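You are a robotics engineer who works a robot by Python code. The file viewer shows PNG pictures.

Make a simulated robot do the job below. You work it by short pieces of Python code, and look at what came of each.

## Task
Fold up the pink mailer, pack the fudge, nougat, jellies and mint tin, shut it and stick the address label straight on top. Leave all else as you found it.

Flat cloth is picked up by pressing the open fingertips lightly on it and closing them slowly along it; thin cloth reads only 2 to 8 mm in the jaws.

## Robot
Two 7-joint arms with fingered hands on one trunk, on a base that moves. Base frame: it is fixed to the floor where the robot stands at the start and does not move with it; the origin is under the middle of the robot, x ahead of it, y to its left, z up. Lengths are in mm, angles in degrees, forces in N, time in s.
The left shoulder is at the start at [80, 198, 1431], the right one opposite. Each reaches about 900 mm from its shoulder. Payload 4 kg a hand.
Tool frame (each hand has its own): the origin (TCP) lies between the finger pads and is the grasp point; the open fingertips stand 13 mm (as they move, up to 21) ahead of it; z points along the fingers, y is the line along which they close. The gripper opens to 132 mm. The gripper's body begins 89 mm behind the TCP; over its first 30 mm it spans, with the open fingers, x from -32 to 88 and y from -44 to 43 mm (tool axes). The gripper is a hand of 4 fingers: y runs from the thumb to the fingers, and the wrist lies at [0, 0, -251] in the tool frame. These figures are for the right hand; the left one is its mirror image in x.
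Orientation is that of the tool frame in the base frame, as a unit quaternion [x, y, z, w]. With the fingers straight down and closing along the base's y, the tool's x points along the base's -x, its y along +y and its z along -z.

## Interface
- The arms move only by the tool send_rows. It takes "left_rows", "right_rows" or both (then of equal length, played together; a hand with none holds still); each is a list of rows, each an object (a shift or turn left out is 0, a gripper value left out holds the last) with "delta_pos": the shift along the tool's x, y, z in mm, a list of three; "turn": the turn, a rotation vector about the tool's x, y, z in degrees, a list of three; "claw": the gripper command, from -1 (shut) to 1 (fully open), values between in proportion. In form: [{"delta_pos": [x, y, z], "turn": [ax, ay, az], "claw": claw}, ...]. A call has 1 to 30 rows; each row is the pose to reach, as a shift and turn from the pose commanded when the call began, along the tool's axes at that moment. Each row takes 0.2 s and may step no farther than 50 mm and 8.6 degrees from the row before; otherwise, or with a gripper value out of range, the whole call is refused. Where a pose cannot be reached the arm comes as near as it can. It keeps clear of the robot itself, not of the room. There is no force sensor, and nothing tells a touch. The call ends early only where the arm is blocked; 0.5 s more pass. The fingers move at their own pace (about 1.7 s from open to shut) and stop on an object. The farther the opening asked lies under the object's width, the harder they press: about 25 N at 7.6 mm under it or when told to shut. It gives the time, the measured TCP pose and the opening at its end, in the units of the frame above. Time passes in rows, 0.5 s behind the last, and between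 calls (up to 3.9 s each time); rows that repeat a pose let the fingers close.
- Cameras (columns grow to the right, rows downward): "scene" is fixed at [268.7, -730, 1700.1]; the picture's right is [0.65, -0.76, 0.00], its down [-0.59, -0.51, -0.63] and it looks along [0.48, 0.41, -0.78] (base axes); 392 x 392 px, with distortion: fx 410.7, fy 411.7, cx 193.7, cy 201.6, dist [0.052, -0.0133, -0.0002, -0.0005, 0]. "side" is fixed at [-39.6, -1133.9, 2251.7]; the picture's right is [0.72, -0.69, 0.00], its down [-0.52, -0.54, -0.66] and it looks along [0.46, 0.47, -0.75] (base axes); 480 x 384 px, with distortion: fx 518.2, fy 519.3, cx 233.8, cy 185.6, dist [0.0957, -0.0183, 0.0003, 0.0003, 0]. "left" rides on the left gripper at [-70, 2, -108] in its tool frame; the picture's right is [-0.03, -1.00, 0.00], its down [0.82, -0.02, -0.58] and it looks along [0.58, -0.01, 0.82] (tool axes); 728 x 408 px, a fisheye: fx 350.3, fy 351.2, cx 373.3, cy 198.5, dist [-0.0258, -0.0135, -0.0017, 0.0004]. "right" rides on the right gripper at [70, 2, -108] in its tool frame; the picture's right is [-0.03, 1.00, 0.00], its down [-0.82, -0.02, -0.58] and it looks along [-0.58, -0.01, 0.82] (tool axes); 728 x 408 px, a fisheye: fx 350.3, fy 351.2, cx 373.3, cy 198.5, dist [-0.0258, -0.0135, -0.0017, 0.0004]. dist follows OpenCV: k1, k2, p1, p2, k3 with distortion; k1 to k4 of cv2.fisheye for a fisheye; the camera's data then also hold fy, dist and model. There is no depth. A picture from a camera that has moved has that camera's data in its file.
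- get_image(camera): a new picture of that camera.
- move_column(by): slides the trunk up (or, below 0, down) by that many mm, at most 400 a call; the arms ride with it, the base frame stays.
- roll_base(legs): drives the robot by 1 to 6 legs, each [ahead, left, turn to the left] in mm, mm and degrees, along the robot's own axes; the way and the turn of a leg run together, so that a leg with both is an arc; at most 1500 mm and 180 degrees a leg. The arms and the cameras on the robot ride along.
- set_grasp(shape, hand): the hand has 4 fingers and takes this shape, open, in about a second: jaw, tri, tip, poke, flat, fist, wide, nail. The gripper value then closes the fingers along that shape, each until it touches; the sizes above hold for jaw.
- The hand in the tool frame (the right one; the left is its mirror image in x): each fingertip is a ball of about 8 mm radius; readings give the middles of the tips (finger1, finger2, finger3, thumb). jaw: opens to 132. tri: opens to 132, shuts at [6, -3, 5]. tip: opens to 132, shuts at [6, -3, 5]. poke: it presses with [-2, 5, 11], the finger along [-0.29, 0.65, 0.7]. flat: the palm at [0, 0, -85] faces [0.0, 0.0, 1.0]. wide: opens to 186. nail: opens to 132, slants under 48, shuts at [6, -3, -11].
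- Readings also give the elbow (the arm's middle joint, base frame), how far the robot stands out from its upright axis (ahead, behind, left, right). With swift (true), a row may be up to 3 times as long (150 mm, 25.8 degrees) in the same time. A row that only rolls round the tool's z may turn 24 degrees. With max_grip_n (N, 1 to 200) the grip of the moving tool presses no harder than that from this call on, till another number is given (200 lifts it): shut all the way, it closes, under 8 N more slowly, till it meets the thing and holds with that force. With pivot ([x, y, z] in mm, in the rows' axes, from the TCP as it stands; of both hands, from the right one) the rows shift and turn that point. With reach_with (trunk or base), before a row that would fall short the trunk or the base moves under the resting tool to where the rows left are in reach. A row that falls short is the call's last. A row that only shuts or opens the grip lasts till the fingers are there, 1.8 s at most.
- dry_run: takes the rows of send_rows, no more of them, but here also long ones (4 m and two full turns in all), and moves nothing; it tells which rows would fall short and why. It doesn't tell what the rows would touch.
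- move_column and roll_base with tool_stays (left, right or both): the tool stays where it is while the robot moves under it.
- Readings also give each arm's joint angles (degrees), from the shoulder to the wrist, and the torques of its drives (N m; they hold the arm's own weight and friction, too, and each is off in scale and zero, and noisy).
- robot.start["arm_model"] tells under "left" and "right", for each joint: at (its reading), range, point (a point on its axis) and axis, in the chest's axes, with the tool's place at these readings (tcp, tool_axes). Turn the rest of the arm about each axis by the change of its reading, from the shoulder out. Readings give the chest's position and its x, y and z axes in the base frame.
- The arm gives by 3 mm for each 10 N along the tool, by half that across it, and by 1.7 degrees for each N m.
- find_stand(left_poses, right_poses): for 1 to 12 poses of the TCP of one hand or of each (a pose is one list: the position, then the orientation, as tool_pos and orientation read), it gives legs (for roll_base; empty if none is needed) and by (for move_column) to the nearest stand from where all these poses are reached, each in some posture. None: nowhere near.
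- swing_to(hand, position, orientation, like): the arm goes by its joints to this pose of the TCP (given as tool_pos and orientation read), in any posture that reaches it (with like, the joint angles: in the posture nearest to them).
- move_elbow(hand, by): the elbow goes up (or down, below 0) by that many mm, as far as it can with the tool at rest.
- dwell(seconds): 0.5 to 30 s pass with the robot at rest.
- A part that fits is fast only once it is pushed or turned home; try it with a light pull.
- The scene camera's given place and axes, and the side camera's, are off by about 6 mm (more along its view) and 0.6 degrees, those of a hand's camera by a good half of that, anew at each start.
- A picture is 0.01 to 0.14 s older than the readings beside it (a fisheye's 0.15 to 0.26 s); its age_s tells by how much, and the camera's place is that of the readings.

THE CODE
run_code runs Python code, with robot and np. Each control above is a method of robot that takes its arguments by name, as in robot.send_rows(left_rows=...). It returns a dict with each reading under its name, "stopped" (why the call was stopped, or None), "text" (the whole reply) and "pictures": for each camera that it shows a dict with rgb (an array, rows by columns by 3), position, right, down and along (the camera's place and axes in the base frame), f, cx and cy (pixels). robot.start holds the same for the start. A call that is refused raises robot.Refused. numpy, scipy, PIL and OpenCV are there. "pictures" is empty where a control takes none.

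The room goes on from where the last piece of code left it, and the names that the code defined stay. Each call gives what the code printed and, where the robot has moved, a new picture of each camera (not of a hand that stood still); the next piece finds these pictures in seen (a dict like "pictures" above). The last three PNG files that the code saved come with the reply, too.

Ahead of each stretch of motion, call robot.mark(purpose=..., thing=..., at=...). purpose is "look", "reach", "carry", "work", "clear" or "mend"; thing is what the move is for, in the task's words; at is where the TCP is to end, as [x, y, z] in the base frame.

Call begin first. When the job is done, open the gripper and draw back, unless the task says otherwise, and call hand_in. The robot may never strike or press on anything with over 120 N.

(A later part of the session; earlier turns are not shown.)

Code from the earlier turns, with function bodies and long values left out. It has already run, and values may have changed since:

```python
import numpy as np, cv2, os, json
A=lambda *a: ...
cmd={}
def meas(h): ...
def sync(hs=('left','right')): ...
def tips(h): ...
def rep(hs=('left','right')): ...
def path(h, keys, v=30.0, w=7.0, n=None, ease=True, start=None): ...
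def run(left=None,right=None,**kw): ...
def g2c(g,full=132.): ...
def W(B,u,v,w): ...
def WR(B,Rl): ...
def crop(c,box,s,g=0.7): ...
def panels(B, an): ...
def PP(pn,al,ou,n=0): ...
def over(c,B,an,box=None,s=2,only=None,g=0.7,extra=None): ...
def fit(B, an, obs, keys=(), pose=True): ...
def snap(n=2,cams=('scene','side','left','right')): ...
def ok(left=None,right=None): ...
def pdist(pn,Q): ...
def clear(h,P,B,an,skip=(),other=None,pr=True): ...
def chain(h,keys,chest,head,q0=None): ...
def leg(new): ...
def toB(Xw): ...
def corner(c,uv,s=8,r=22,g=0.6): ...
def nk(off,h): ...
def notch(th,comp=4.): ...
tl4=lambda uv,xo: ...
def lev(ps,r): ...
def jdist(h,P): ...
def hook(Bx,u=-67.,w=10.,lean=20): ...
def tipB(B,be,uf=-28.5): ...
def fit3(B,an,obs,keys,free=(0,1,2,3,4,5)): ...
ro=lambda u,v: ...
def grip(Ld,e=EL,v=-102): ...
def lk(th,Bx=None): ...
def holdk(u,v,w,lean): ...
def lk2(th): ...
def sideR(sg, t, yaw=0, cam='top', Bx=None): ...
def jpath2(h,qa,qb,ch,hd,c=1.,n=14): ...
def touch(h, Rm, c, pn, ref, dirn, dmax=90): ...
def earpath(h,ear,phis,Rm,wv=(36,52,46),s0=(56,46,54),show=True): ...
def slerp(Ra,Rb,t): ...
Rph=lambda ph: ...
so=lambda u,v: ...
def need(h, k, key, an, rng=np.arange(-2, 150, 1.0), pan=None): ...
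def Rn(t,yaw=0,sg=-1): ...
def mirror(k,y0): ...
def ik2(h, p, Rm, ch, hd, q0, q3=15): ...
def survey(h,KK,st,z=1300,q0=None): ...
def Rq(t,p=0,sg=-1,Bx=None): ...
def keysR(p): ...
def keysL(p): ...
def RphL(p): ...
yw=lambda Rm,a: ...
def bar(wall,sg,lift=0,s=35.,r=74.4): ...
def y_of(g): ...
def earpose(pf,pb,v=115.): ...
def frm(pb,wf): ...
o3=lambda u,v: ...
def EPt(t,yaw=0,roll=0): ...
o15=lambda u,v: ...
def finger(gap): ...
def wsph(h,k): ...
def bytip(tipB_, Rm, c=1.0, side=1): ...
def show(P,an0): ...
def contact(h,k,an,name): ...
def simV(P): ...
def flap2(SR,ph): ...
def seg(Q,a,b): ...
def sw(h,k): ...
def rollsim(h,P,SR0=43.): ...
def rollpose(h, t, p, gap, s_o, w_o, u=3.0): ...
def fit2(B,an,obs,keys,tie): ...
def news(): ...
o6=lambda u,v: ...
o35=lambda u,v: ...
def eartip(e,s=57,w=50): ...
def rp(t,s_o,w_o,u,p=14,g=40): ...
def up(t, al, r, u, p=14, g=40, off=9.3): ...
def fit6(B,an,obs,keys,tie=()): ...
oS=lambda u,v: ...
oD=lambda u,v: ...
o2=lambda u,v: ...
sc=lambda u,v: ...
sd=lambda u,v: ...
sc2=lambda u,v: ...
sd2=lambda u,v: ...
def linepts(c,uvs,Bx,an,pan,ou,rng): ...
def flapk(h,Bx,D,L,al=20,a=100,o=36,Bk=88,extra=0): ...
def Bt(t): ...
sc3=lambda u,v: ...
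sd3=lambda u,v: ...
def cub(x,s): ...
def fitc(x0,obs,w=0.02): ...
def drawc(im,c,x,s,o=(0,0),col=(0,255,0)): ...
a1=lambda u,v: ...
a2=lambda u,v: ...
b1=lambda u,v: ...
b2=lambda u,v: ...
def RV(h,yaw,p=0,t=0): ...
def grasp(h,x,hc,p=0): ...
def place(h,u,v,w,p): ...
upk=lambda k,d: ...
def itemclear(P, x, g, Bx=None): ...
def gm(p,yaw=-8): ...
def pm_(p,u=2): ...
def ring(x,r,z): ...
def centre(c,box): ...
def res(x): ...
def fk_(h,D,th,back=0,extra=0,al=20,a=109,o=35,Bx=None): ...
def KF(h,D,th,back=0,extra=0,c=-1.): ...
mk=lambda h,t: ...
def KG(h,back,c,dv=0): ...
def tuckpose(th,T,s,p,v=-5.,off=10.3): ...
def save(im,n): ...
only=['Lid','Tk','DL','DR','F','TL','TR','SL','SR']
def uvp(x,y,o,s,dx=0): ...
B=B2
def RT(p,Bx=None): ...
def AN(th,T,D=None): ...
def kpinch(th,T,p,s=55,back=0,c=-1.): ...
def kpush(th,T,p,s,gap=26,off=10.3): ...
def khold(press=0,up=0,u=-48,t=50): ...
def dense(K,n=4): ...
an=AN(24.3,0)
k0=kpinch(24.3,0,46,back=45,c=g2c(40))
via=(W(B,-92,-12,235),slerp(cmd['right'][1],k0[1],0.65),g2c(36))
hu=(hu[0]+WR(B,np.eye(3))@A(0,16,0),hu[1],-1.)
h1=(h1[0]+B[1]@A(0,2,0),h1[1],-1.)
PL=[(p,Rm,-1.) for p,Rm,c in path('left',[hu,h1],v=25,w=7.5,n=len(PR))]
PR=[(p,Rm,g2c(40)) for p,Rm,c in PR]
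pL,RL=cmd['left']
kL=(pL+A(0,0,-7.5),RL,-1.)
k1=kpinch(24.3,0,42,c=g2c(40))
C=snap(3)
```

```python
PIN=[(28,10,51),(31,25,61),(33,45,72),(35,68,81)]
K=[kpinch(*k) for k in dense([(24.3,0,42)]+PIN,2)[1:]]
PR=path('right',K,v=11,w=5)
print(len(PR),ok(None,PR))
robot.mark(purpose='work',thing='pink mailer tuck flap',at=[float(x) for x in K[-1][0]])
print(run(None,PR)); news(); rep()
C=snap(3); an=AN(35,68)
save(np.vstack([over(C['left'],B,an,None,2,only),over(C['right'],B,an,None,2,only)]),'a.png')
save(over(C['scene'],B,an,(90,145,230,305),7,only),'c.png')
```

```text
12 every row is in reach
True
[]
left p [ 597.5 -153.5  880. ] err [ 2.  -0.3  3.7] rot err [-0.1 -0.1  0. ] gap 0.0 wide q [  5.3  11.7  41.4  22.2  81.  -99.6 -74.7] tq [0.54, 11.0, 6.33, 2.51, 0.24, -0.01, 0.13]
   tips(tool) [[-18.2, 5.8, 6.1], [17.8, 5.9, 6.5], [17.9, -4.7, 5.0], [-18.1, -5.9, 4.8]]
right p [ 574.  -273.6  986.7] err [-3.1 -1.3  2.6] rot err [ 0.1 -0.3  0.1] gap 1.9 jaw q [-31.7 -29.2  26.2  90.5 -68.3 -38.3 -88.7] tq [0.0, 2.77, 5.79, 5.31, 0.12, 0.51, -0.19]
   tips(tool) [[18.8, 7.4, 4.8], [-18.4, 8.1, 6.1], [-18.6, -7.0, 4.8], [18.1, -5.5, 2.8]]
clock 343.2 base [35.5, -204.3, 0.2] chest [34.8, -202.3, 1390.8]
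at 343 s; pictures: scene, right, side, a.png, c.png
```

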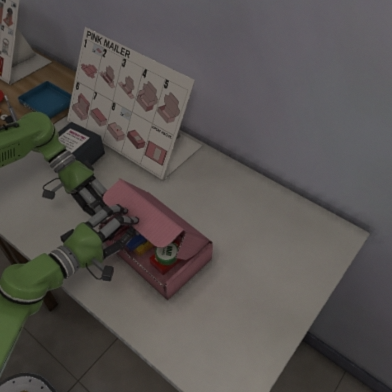

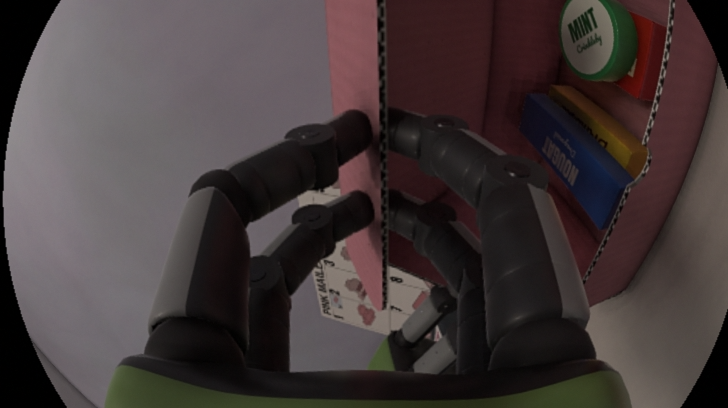

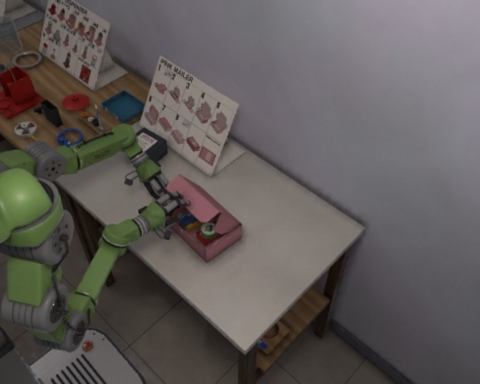

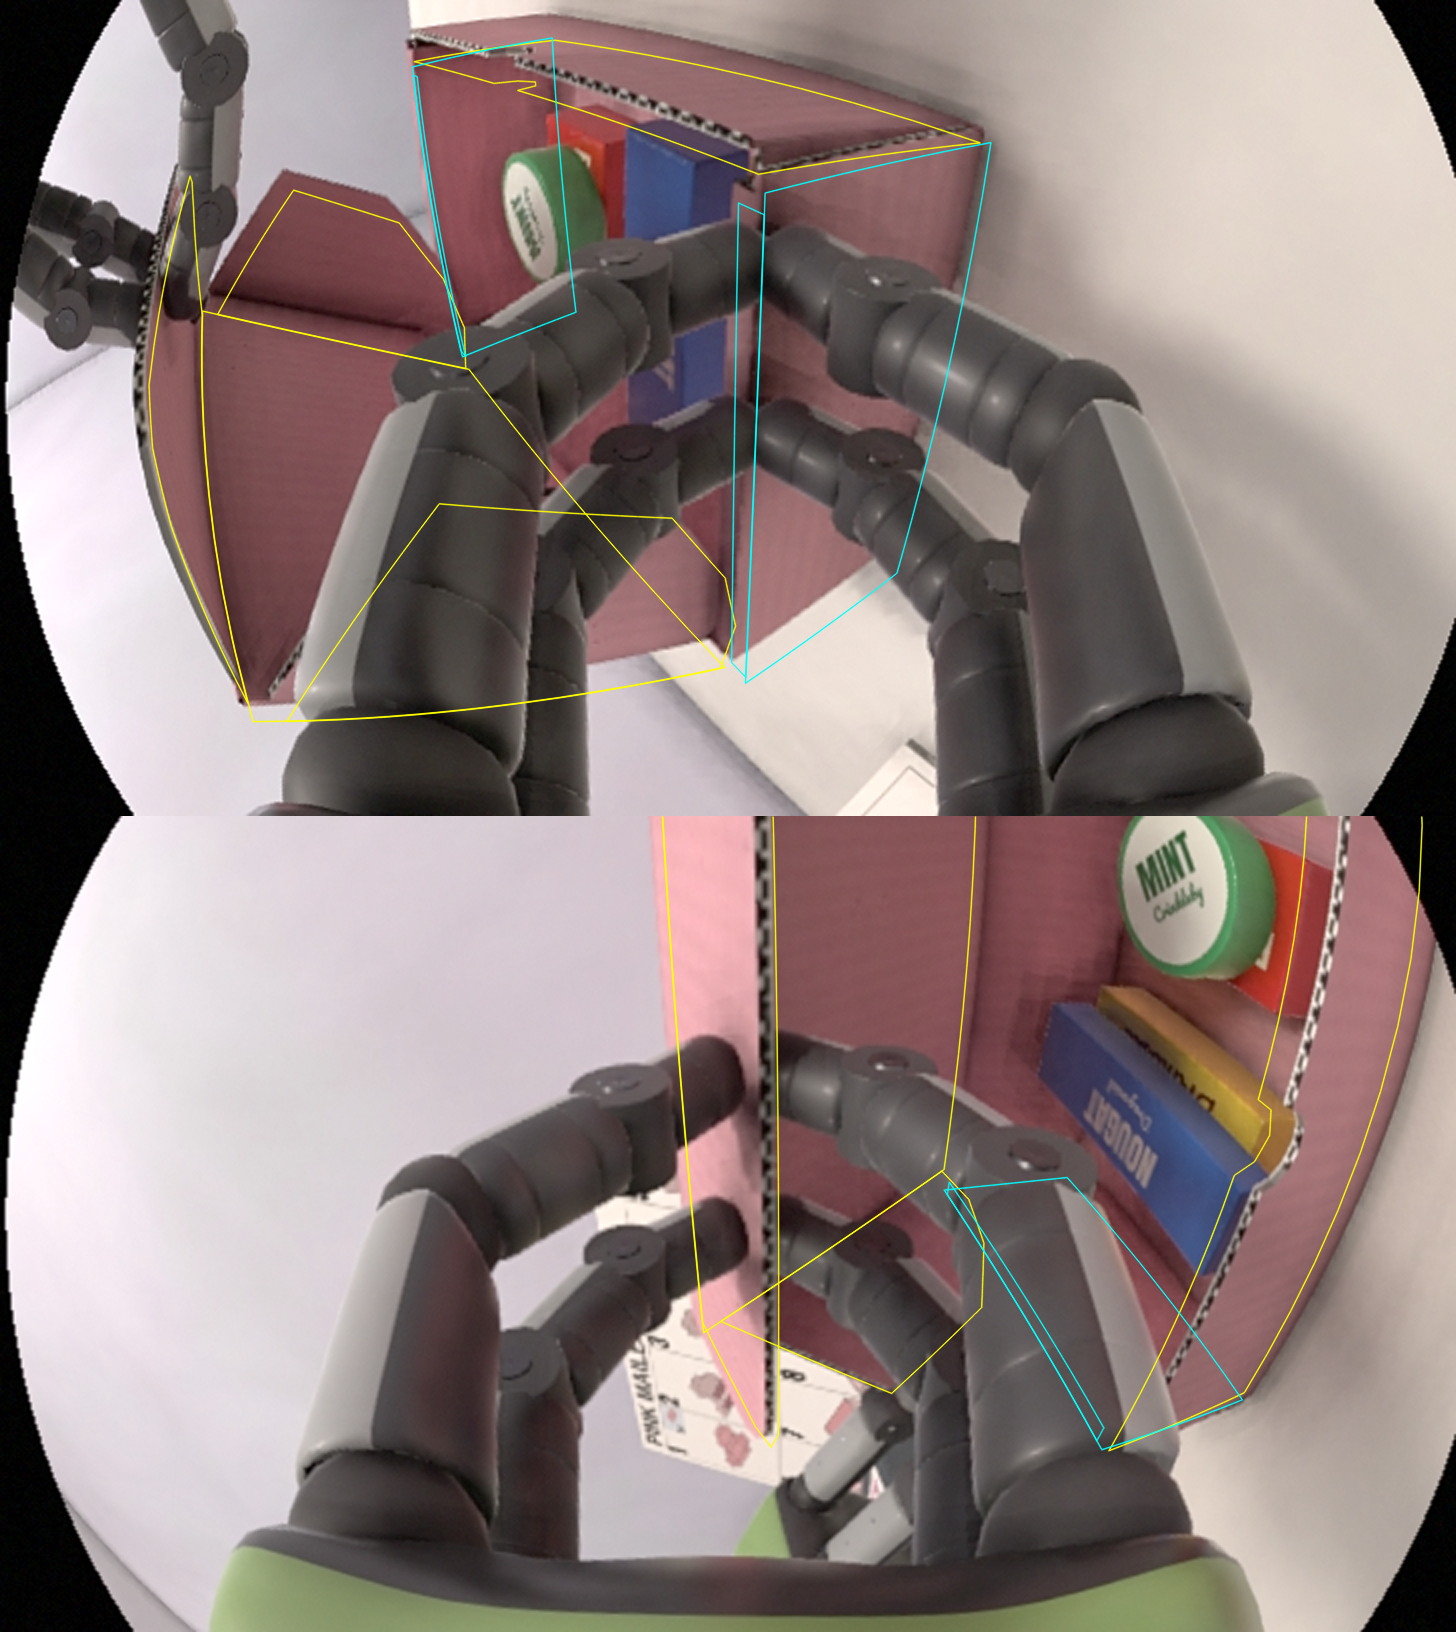

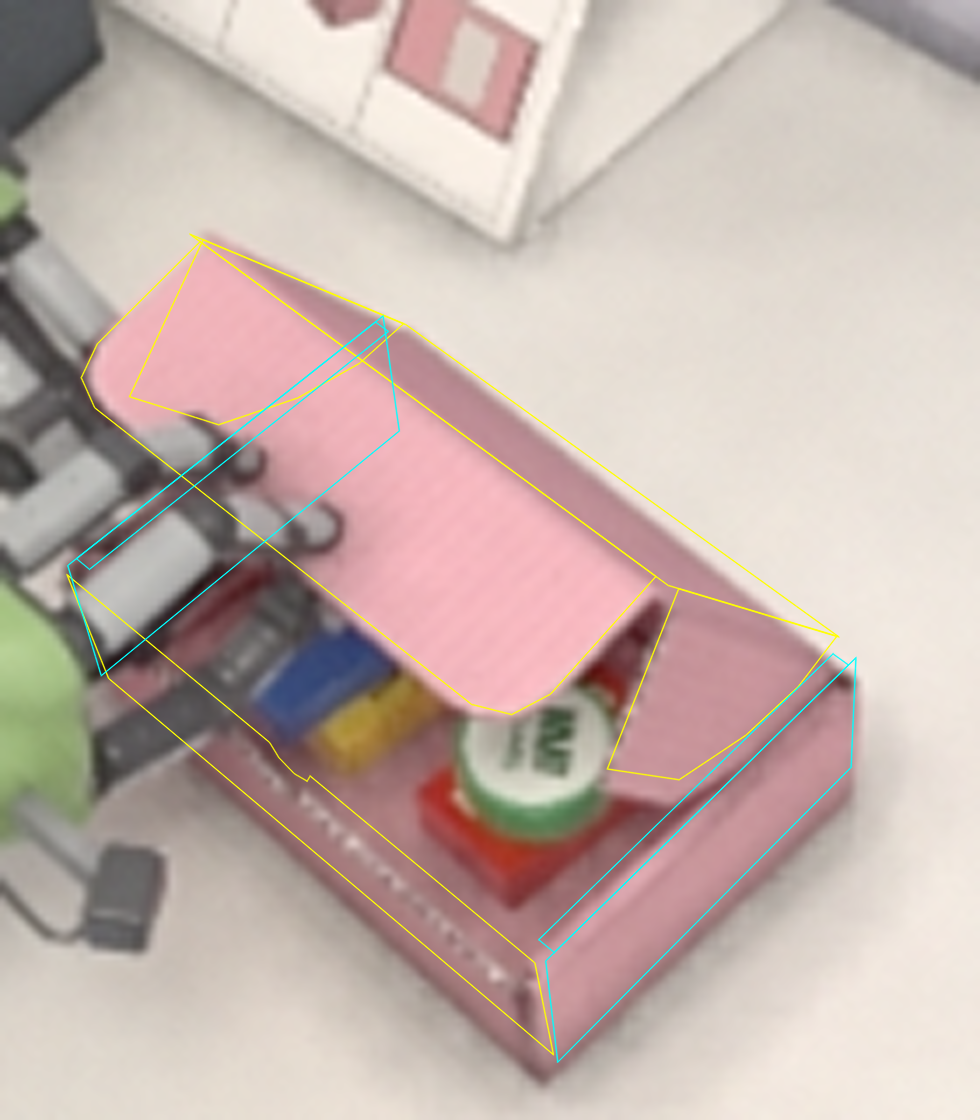

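```python
sc=lambda x,y:uvp(x,y,(90,145),7); hh=lambda x,y:uvp(x,y%816,(0,0),2)
L_,R_=C['left'],C['right']
obs=[(C['scene'],sc(545,1078),'SR',-77.5,0),(C['scene'],sc(852,793),'SR',77.5,0),(C['scene'],sc(856,682),'SR',77.5,71),(C['scene'],sc(522,988),'F',-115,70.5),(C['scene'],sc(660,600),'Tk',-102.5,0),(C['scene'],sc(205,238),'Lid',107.5,148),(C['scene'],sc(612,793),'DR',121,61.5),
(L_,hh(760,158),'F',115,70.5),(L_,hh(412,42),'F',-115,70.5),(L_,hh(985,130),'SL',-77.5,0),(L_,hh(284,172),'DR',121,61.5),(L_,hh(388,198),'DR',65,61.5),(L_,hh(212,292),'DR',140,0),(L_,hh(247,704),'Lid',107.5,148),(L_,hh(735,655),'SL',77.5,71),(L_,hh(518,68),'F',10,70.5),
(R_,hh(1286,1103),'F',-10,70.5),(R_,hh(1252,1186),'F',10,70.5),(R_,hh(885,1392),'DL',121,61.5)]
B3,an3=fit(B,AN(35,66),obs,('Lid','F','Bk','DR'))
for it in range(2):
    ob=obs+linepts(R_,[hh(772,830),hh(776,1000),hh(778,1200)],B3,an3,'Tk',65,(-85,85))+linepts(L_,[hh(160,260),hh(146,400)],B3,an3,'Tk',65,(-85,85))
    B3,an3=fit(B3,an3,ob,('Lid','F','Bk','DR','Tk'))
print('theta',an3['Lid']+an3['Bk']-90)
pn=panels(B3,an3)['Tk']; print([np.round([(t-pn[0])@pn[1],(t-pn[0])@pn[2],(t-pn[0])@pn[3]],1) for t in tips('right')])
print(np.round((tips('left')-B3[0])@B3[1],1))
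save(np.vstack([over(C['left'],B3,an3,None,2,only),over(C['right'],B3,an3,None,2,only)]),'a.png')
save(over(C['scene'],B3,an3,(90,145,230,305),7,only),'c.png')
```

```text
fit [ 634.2 -285.7   -3. ] {'Lid': 37.6, 'F': 86.9, 'Bk': 86.7, 'DR': 80.0} res [1.3 0.8 0.9 0.9 1.7 1.3 0.9 4.1 1.4 0.4 1.  1.5 2.2 2.1 5.2 2.3 4.2 1.4 2.2]
fit [ 633.8 -285.4   -3.2] {'Lid': 38.2, 'F': 87.1, 'Bk': 86.0, 'DR': 79.9, 'Tk': 69.0} res [ 1.6  1.1  1.2  1.2  1.7  1.   0.7  3.2  1.9  1.2  0.6  1.8  2.7  2.6  5.2  1.9  4.9  0.5  2.1  1.4  1.   2.7  1.1 11.2]
fit [ 633.9 -285.5   -3.1] {'Lid': 38.2, 'F': 87.0, 'Bk': 86.0, 'DR': 80.0, 'Tk': 69.1} res [ 1.6  1.1  1.2  1.2  1.7  1.   0.7  3.3  1.9  1.1  0.5  1.9  2.8  2.7  5.2  2.   4.8  0.5  2.1  0.9  0.5  1.1  0.8 11.2]
theta 34.132730628605
[array([-10.1,  57.1,   4. ]), array([27.1, 57.5,  4.8]), array([27.3, 53. , -9.7]), array([-9.4, 54.1, -8.7])]
[[-61.2 120.1  78.2]
 [-25.2 122.3  79.1]
 [-25.5 130.2  71.9]
 [-61.4 128.6  70.1]]
at 343 s; pictures: a.png, c.png
```

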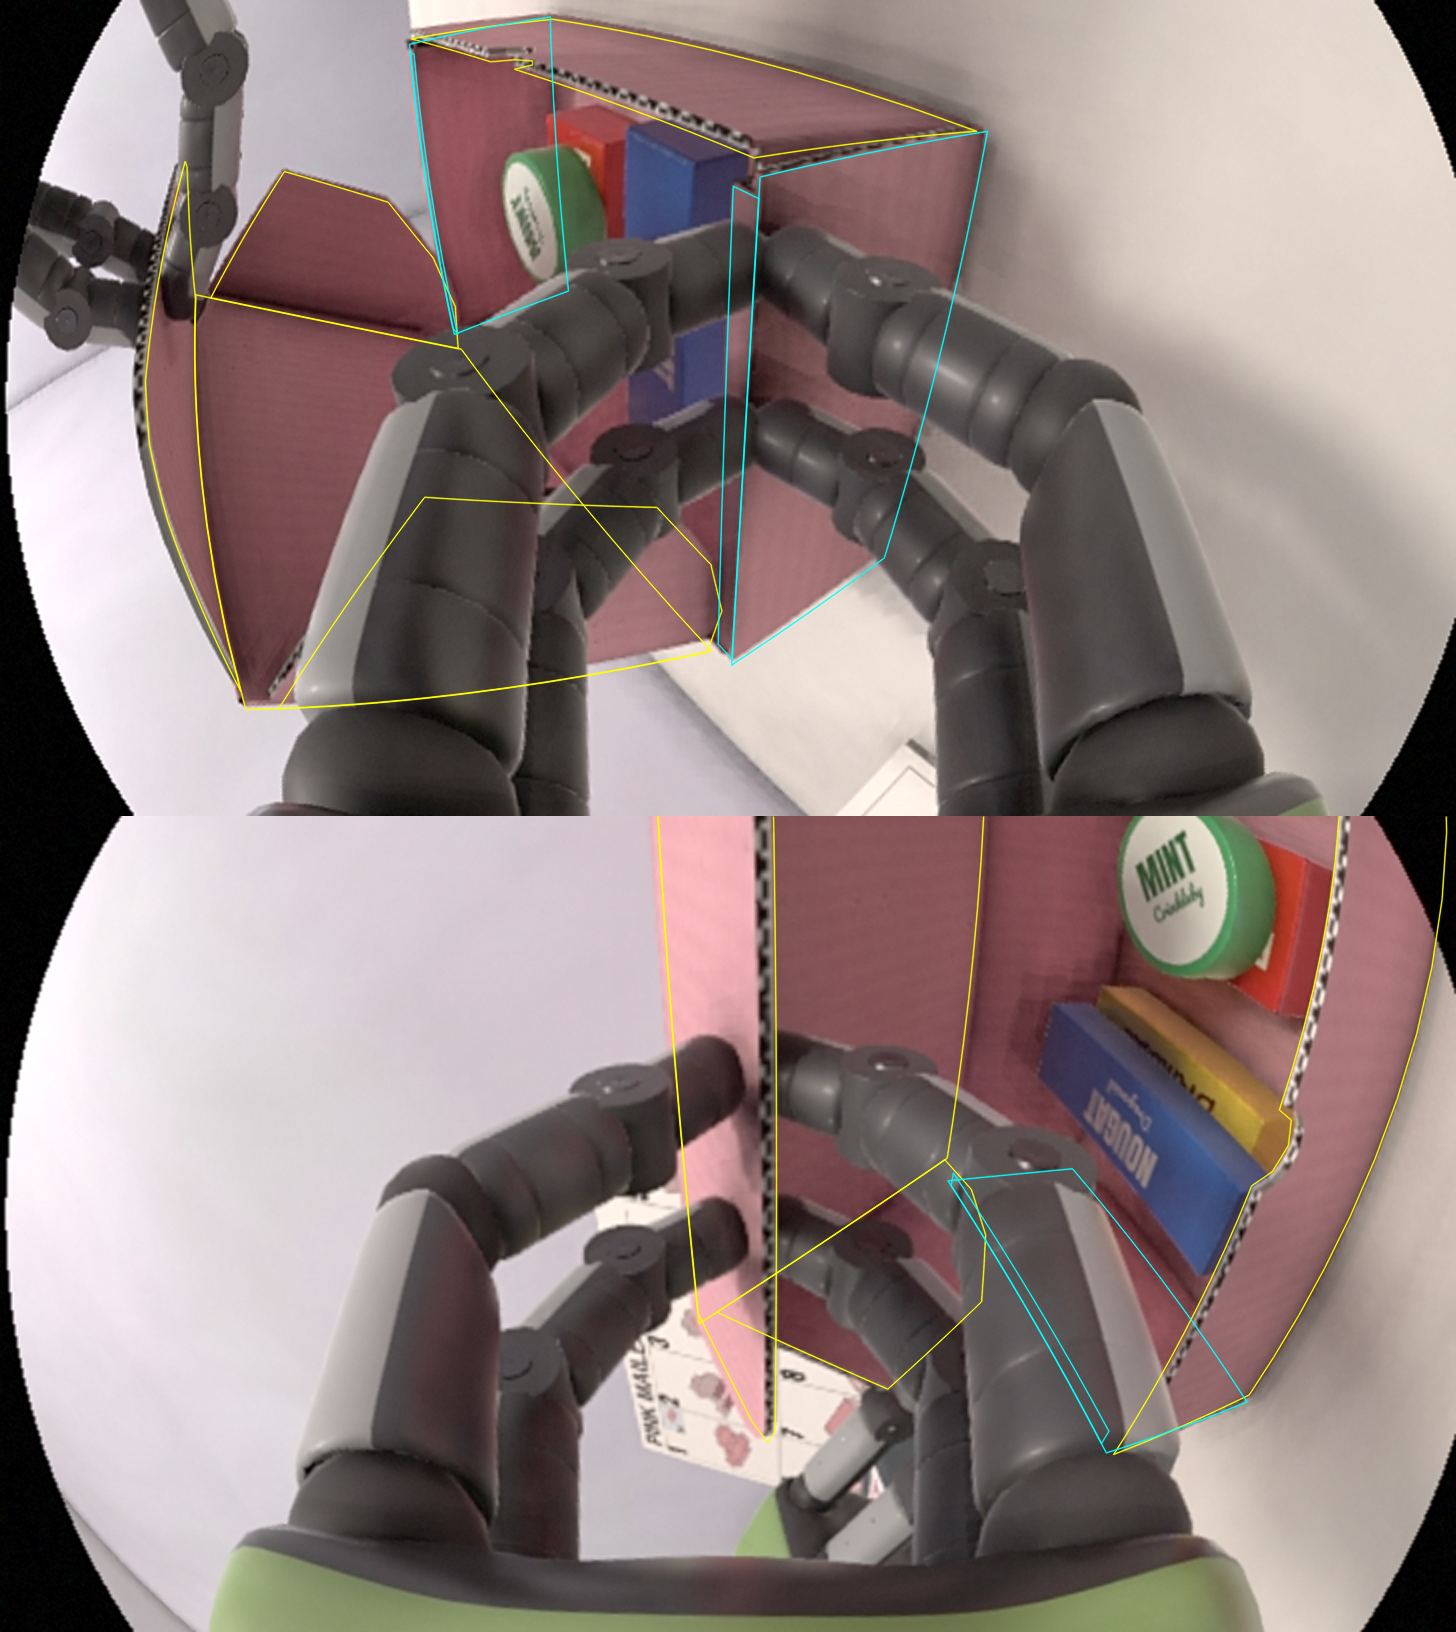

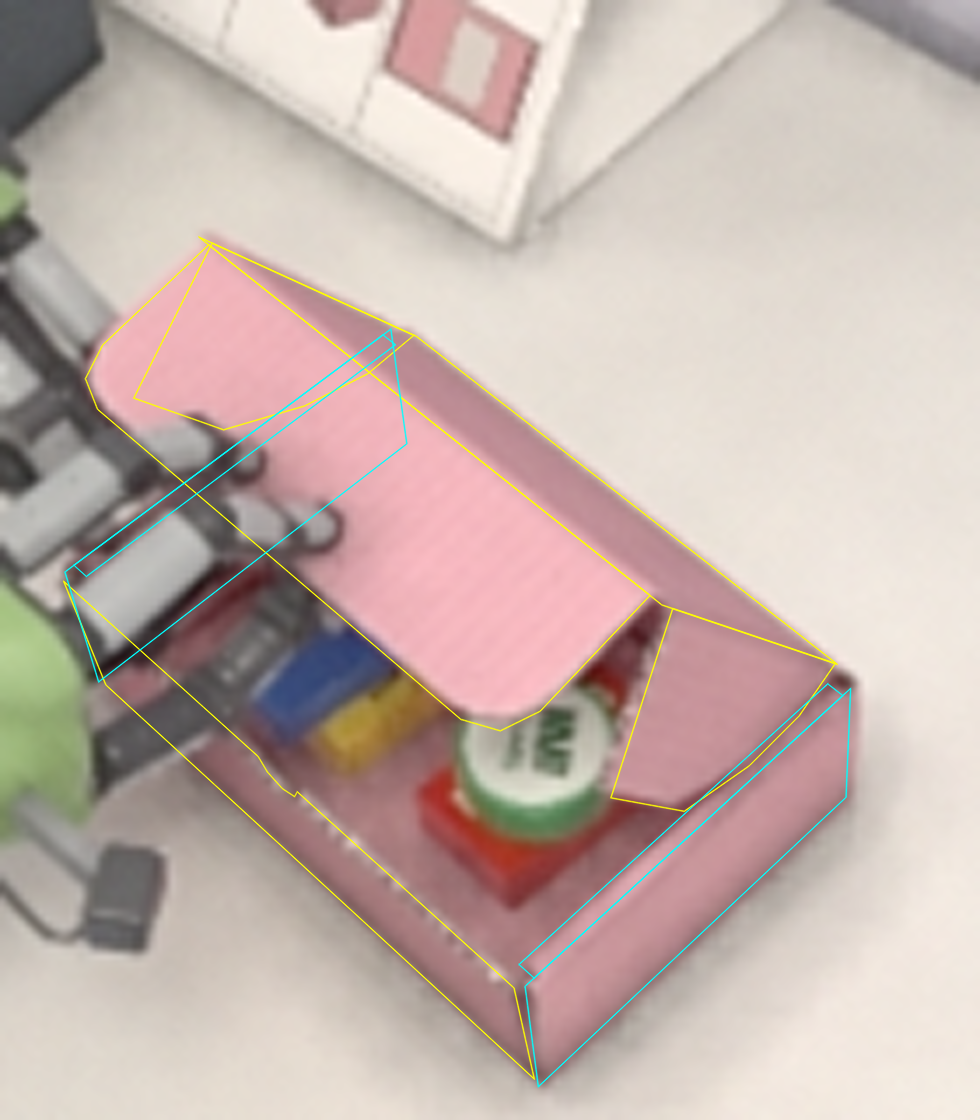

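```python
C=snap(8); L_,R_=C['left'],C['right']
save(np.hstack([crop(C['scene'],(155,215,225,305),11,0.7),cv2.resize(crop(C['side'],(195,195,250,266),14,0.7),(770,990))]),'a.png')
save(np.hstack([crop(L_,(190,10,270,180),6,0.55),crop(L_,(290,230,400,400),6,0.55)]),'b.png')
```

```text
at 343 s; pictures: a.png, b.png
```

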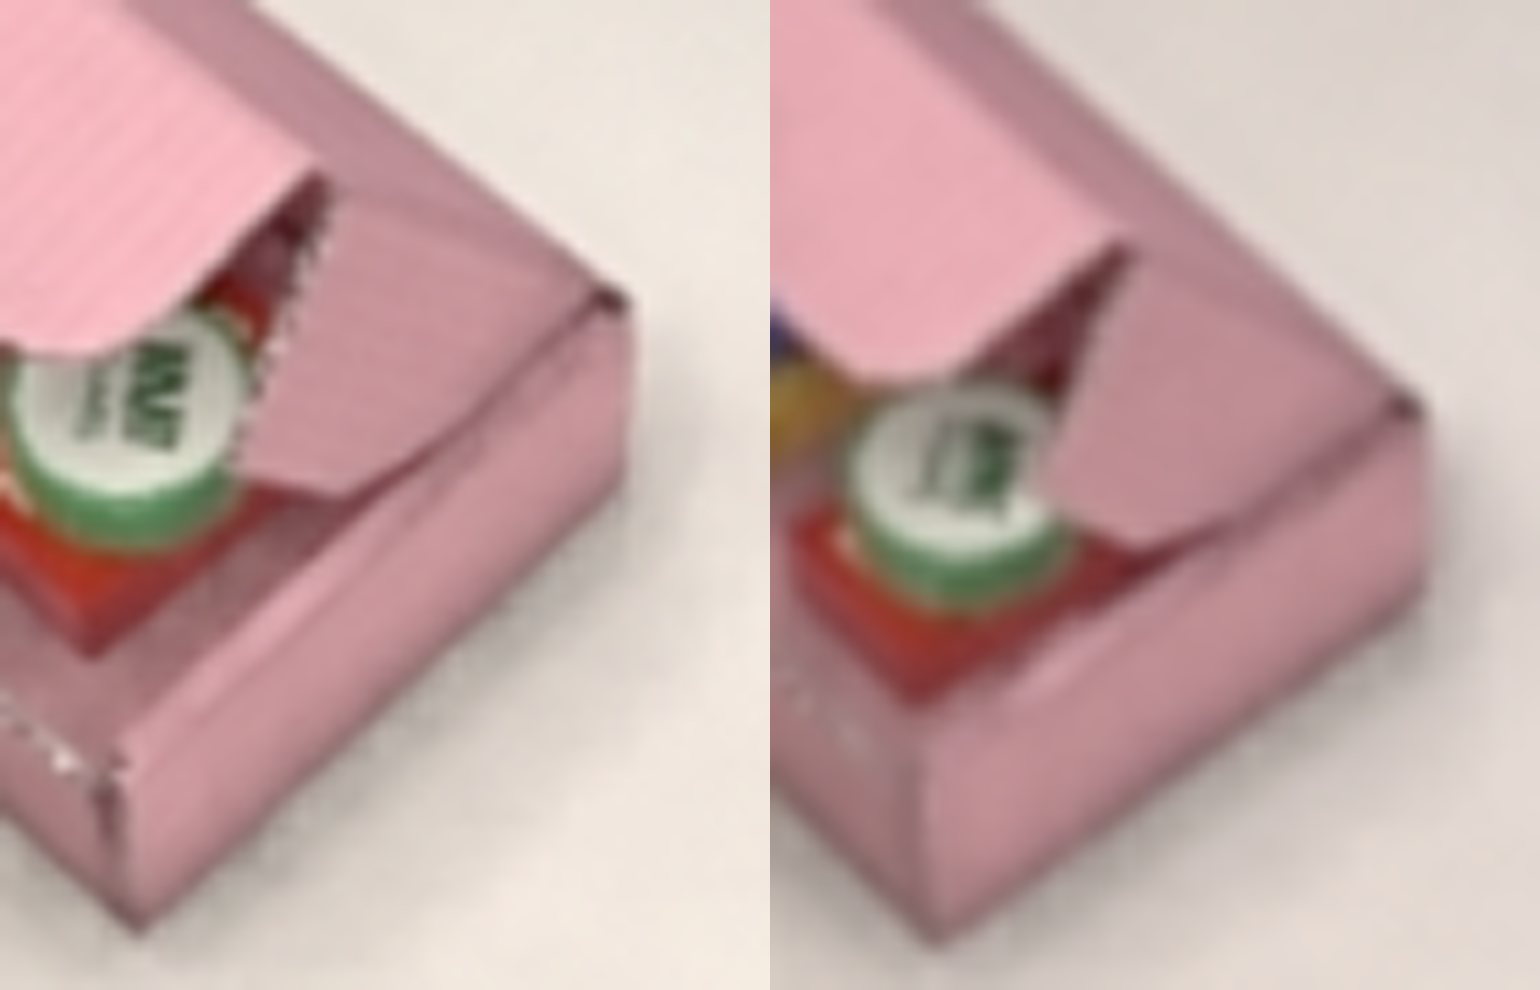

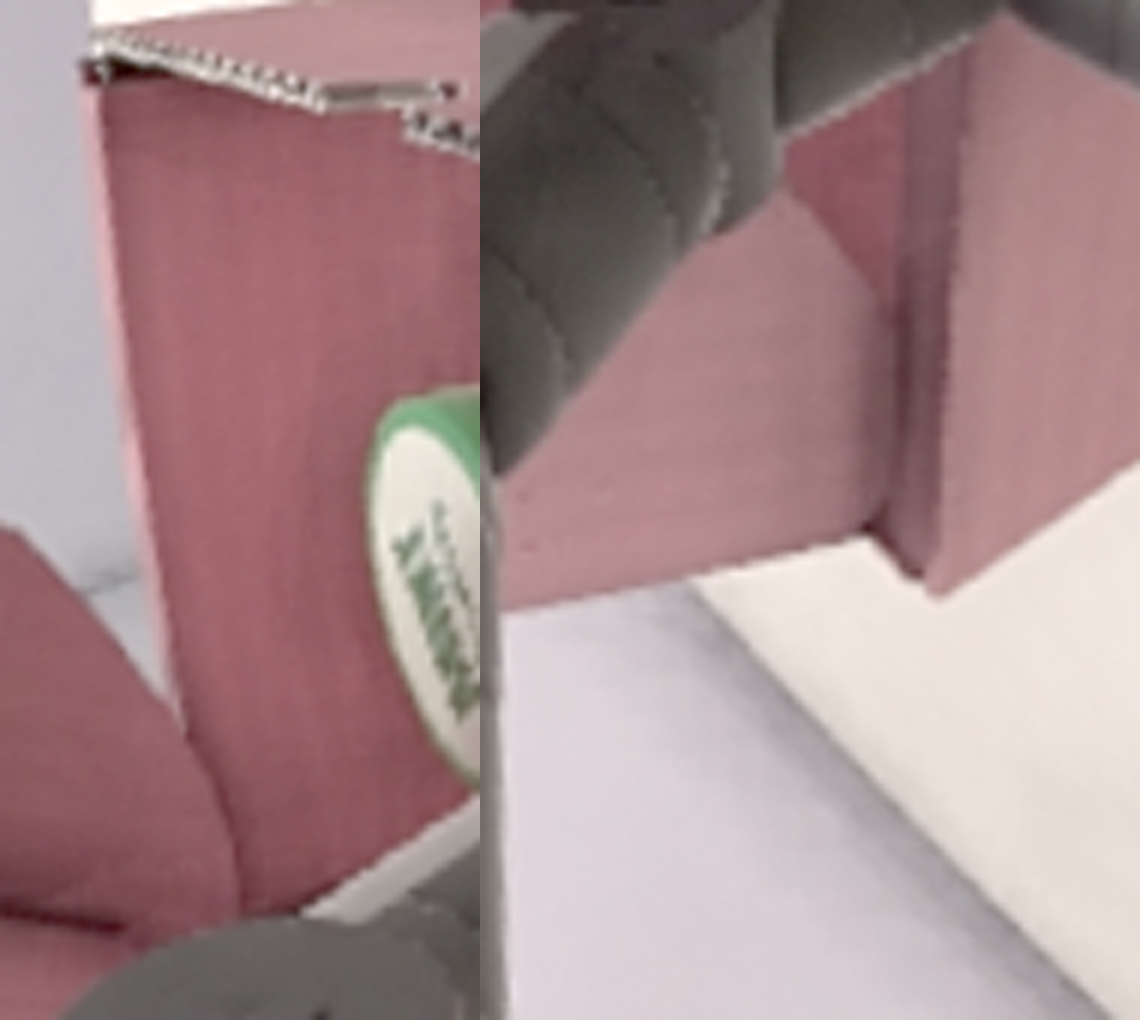

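```python
B=B3; ANG=dict(an3); ANG['SR']=87.5; ANG['F']=86.5; VT=8.7
print('now',np.round(toB(cmd['right'][0]),1),'model',np.round(toB(kpinch(34.1,69,81)[0]),1),'meas',np.round(toB(meas('right')[0]),1))
K=[kpinch(*k) for k in [(37,69,83),(41,68,85),(45,67.5,87),(49,67,89)]]
PR=path('right',K,v=8,w=4)
pL,RL=cmd['left']; kL=(pL+A(0,-1,-3.5),RL,-1.)
print(len(PR),ok([kL]*len(PR),PR)); clear('right',PR,B,AN(49,67),skip=('Tk',),other=[kL])
print([np.round(x[0]).astype(int).tolist() for x in chain('right',[k[:2] for k in K],None,None)])
robot.mark(purpose='work',thing='pink mailer lid',at=[float(x) for x in K[-1][0]])
print(run([kL]*len(PR),PR)); news(); rep()
C=snap(3); an=AN(49,67)
save(np.vstack([over(C['left'],B,an,None,2,only),over(C['right'],B,an,None,2,only)]),'a.png')
save(over(C['scene'],B,an,(90,145,230,305),7,only),'c.png')
```

```text
now [-57.4  10.1 182.3] model [-60.2   8.7 183.4] meas [-60.5   8.5 184.9]
8 every row is in reach
right Lid:17 Lid:22 Lid:26 Lid:30 Lid:33 Lid:38 Lid:42 Lid:44
[[-34, -27, 23, 89, -74, -43, -80], [-35, -26, 20, 88, -80, -44, -72], [-36, -24, 16, 86, -87, -46, -64], [-37, -22, 14, 84, -92, -49, -56]]
True
[]
left p [ 595.9 -154.8  879.3] err [ 0.4 -0.6  6.5] rot err [-0.4 -0.1 -0.1] gap 0.0 wide q [  5.3  12.5  40.6  21.9  81.1 -99.5 -75.1] tq [0.51, 8.61, 5.13, 1.66, -0.43, -0.1, 0.02]
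   tips(tool) [[-18.4, 6.9, 5.9], [17.8, 5.9, 6.5], [17.9, -4.7, 5.0], [-17.7, -5.1, 4.7]]
right p [ 545.8 -272.2  950.7] err [-3.6 -0.1  3.4] rot err [ 0.3 -0.4  0.3] gap 1.1 jaw q [-37.7 -22.9  13.2  85.2 -92.3 -49.2 -56. ] tq [1.89, 1.86, 4.39, 4.82, 0.38, -0.23, -0.15]
   tips(tool) [[18.8, 7.4, 4.8], [-17.7, 6.5, 5.3], [-18.6, -7.0, 4.8], [17.8, -5.5, 3.5]]
clock 345.1 base [35.5, -204.2, 0.3] chest [33.7, -203.1, 1390.6]
at 345 s; pictures: scene, right, side, a.png, c.png
```

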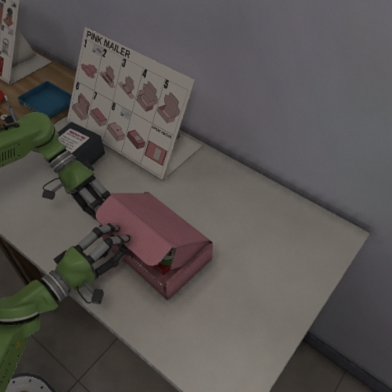

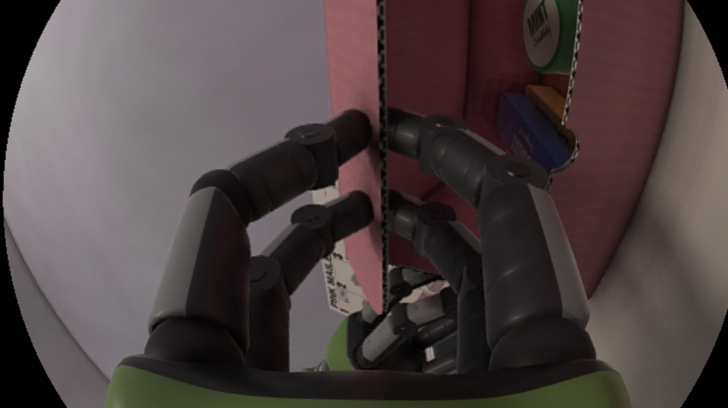

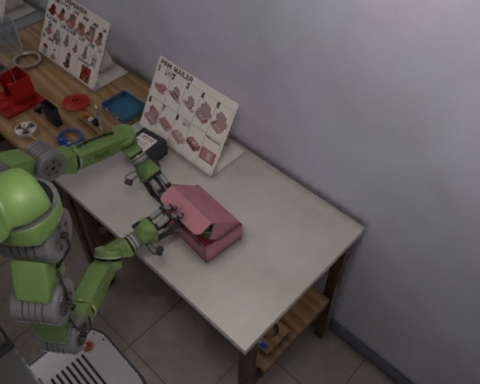

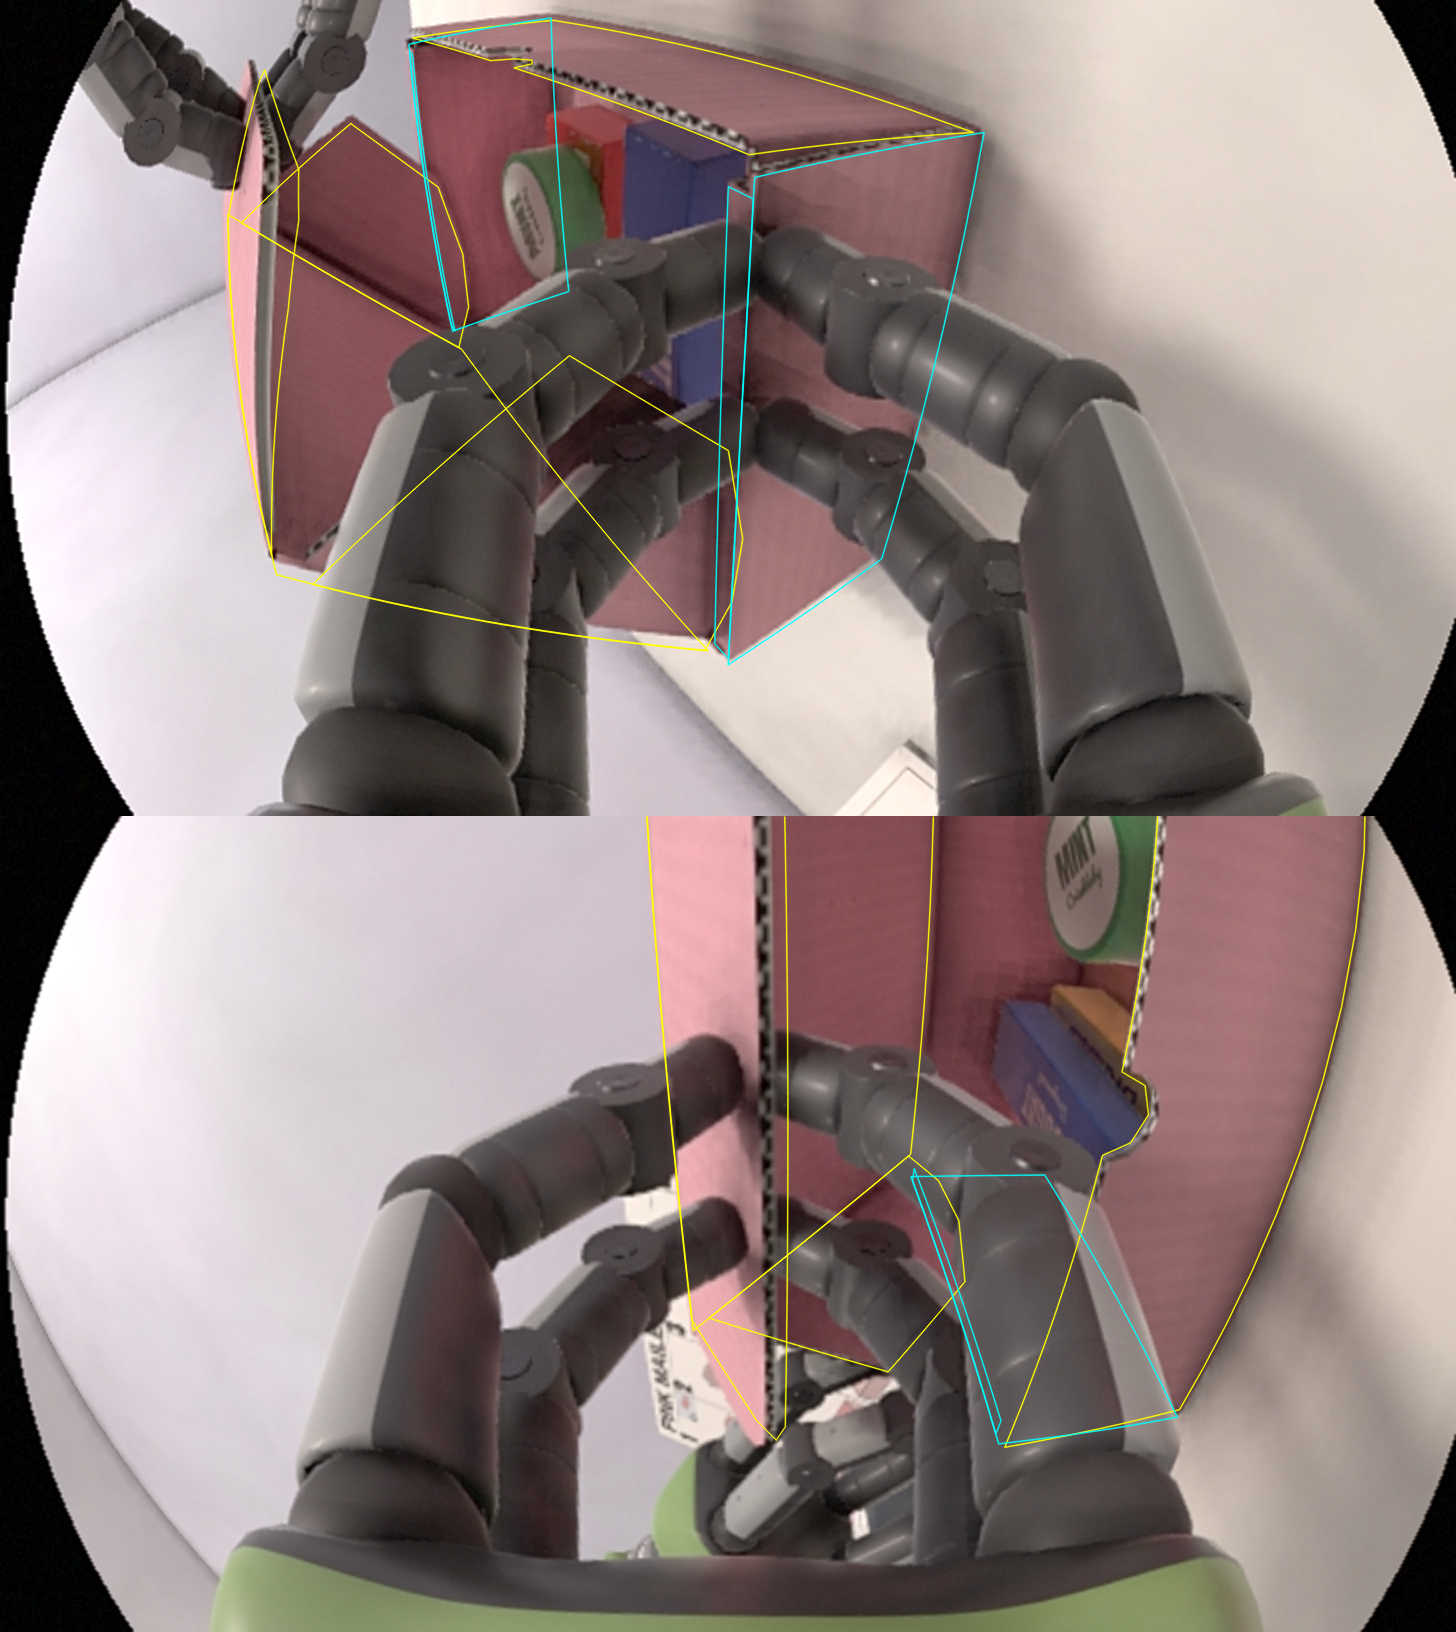

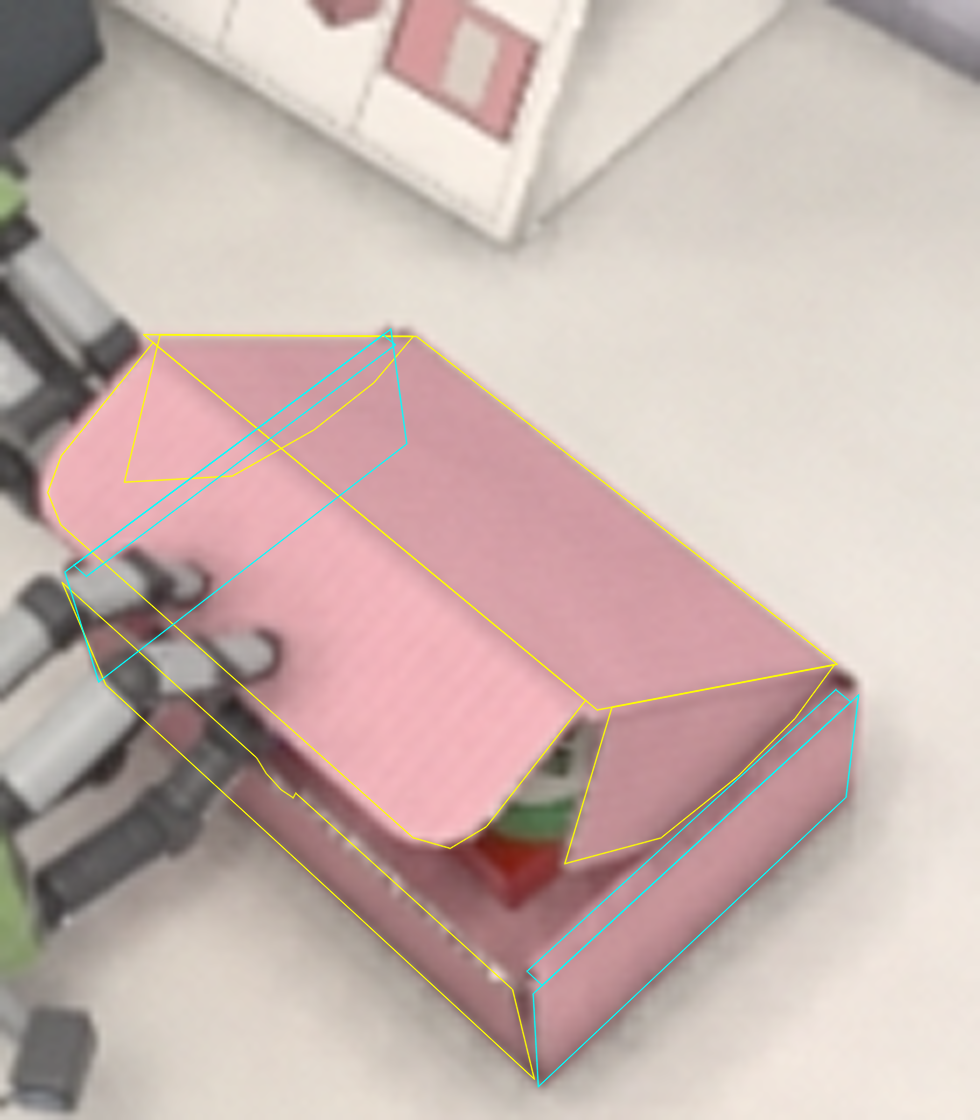

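```python
pn=panels(B,AN(50,62))['Tk']; print([np.round([(t-pn[0])@pn[1],(t-pn[0])@pn[2],(t-pn[0])@pn[3]],1) for t in tips('right')])
PSH=[(50.5,67,86,52),(52,79,76,48.5),(55,92,65,45),(59,103,55,42)]
bias=A(2.5,0,-1.5)
def kp(*k): 
    p,Rm,c=kpush(*k,gap=34); return (p+bias,Rm,c)
D_=dense(PSH,2); K=[kp(*k) for k in D_]
for k,d in zip(K,D_):
    an_=AN(*d[:2]); pn=panels(B,an_); Q,r_=wsph('right',k); m=((Q-k[0])@k[1])[:,1]>0
    print(d,np.round(toB(k[0])),clear('right',[k],B,an_,skip=('Tk',),other=[(*cmd['left'],-1.)],pr=False),round((pdist(pn['Tk'],Q[m])-r_[m]).min(),1),np.round(toB(PP(pn['Tk'],0,65,-2.5)))[[0,2]])
PR=[(p,Rm,g2c(34)) for p,Rm,c in path('right',K,v=9,w=5)]
print(len(PR),ok(None,PR))
```

```text
[array([-10.3,  57.6,   3.8]), array([26.2, 57. ,  2.9]), array([27. , 52.2, -9.8]), array([-9.4, 53.9, -8.6])]
[50.5 67.  86.  52. ] [-88.   9. 124.] ['F:19'] 28.6 [-91. 138.]
[51.2 73.  81.  50.2] [-88.   9. 119.] ['F:14'] 25.9 [-89. 129.]
[52.  79.  76.  48.5] [-87.   9. 114.] ['F:10'] 23.2 [-86. 122.]
[53.5 85.5 70.5 46.8] [-86.   9. 107.] ['F:5'] 21.0 [-82. 112.]
[55. 92. 65. 45.] [-85.   9. 102.] ['F:2'] 20.1 [-77. 103.]
[57.  97.5 60.  43.5] [-85.   9.  96.] ['F:2'] 21.0 [-73.  94.]
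[ 59. 103.  55.  42.] [-84.   9.  92.] ['F:3'] 23.6 [-68.  87.]
11 every row is in reach
at 345 s; pictures: scene, side
```

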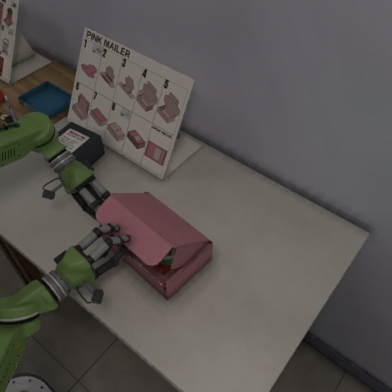

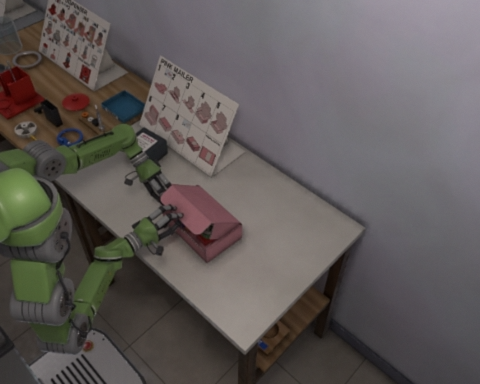

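```python
PSH=[(50.5,67,83,51.5),(52,79,68,47.5),(55,92,54,43.3),(59,103,46,40.2)]
D_=dense(PSH,2); K=[kp(*k) for k in D_]
print([clear('right',[k],B,AN(*d[:2]),skip=('Tk',),other=[(*cmd['left'],-1.)],pr=False)[0] for k,d in zip(K,D_)])
PR=[(p,Rm,g2c(34)) for p,Rm,c in path('right',K,v=9,w=5.5)]
print(len(PR),ok(None,PR))
robot.mark(purpose='work',thing='pink mailer tuck flap',at=[float(x) for x in K[-1][0]])
print(run(None,PR)); news(); rep()
C=snap(3); an=AN(59,103)
save(np.vstack([over(C['left'],B,an,None,2,only),over(C['right'],B,an,None,2,only)]),'a.png')
save(over(C['scene'],B,an,(90,145,230,305),7,only),'c.png')
```

```text
['F:20', 'F:17', 'F:15', 'F:13', 'F:12', 'F:10', 'F:9']
11 every row is in reach
True
[]
left p [ 599.  -153.8  878.9] err [3.5 0.4 6.1] rot err [-0.3 -0.2  0.2] gap 0.0 wide q [  5.2  12.4  40.7  22.   81.1 -99.2 -75.1] tq [0.62, 8.79, 4.45, 1.78, -0.66, -0.6, -0.02]
   tips(tool) [[-17.8, 8.3, 5.4], [17.8, 5.9, 6.5], [17.9, -4.7, 5.0], [-17.7, -5.1, 4.7]]
right p [ 543.5 -274.4  899.7] err [-5.  -2.5  1.4] rot err [ 0.3 -0.2  0.4] gap 33.3 jaw q [ -28.4  -31.7   41.6   84.1   -9.2  -64.8 -123.5] tq [1.82, 6.22, 9.35, 7.21, -0.46, 0.51, -0.09]
   tips(tool) [[18.0, 25.6, 5.3], [-18.4, 26.5, 5.4], [-18.0, -23.7, 4.5], [18.1, -24.8, 5.7]]
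clock 347.8 base [35.5, -204.2, 0.3] chest [34.6, -203.1, 1389.8]
at 348 s; pictures: scene, right, side, a.png, c.png
```

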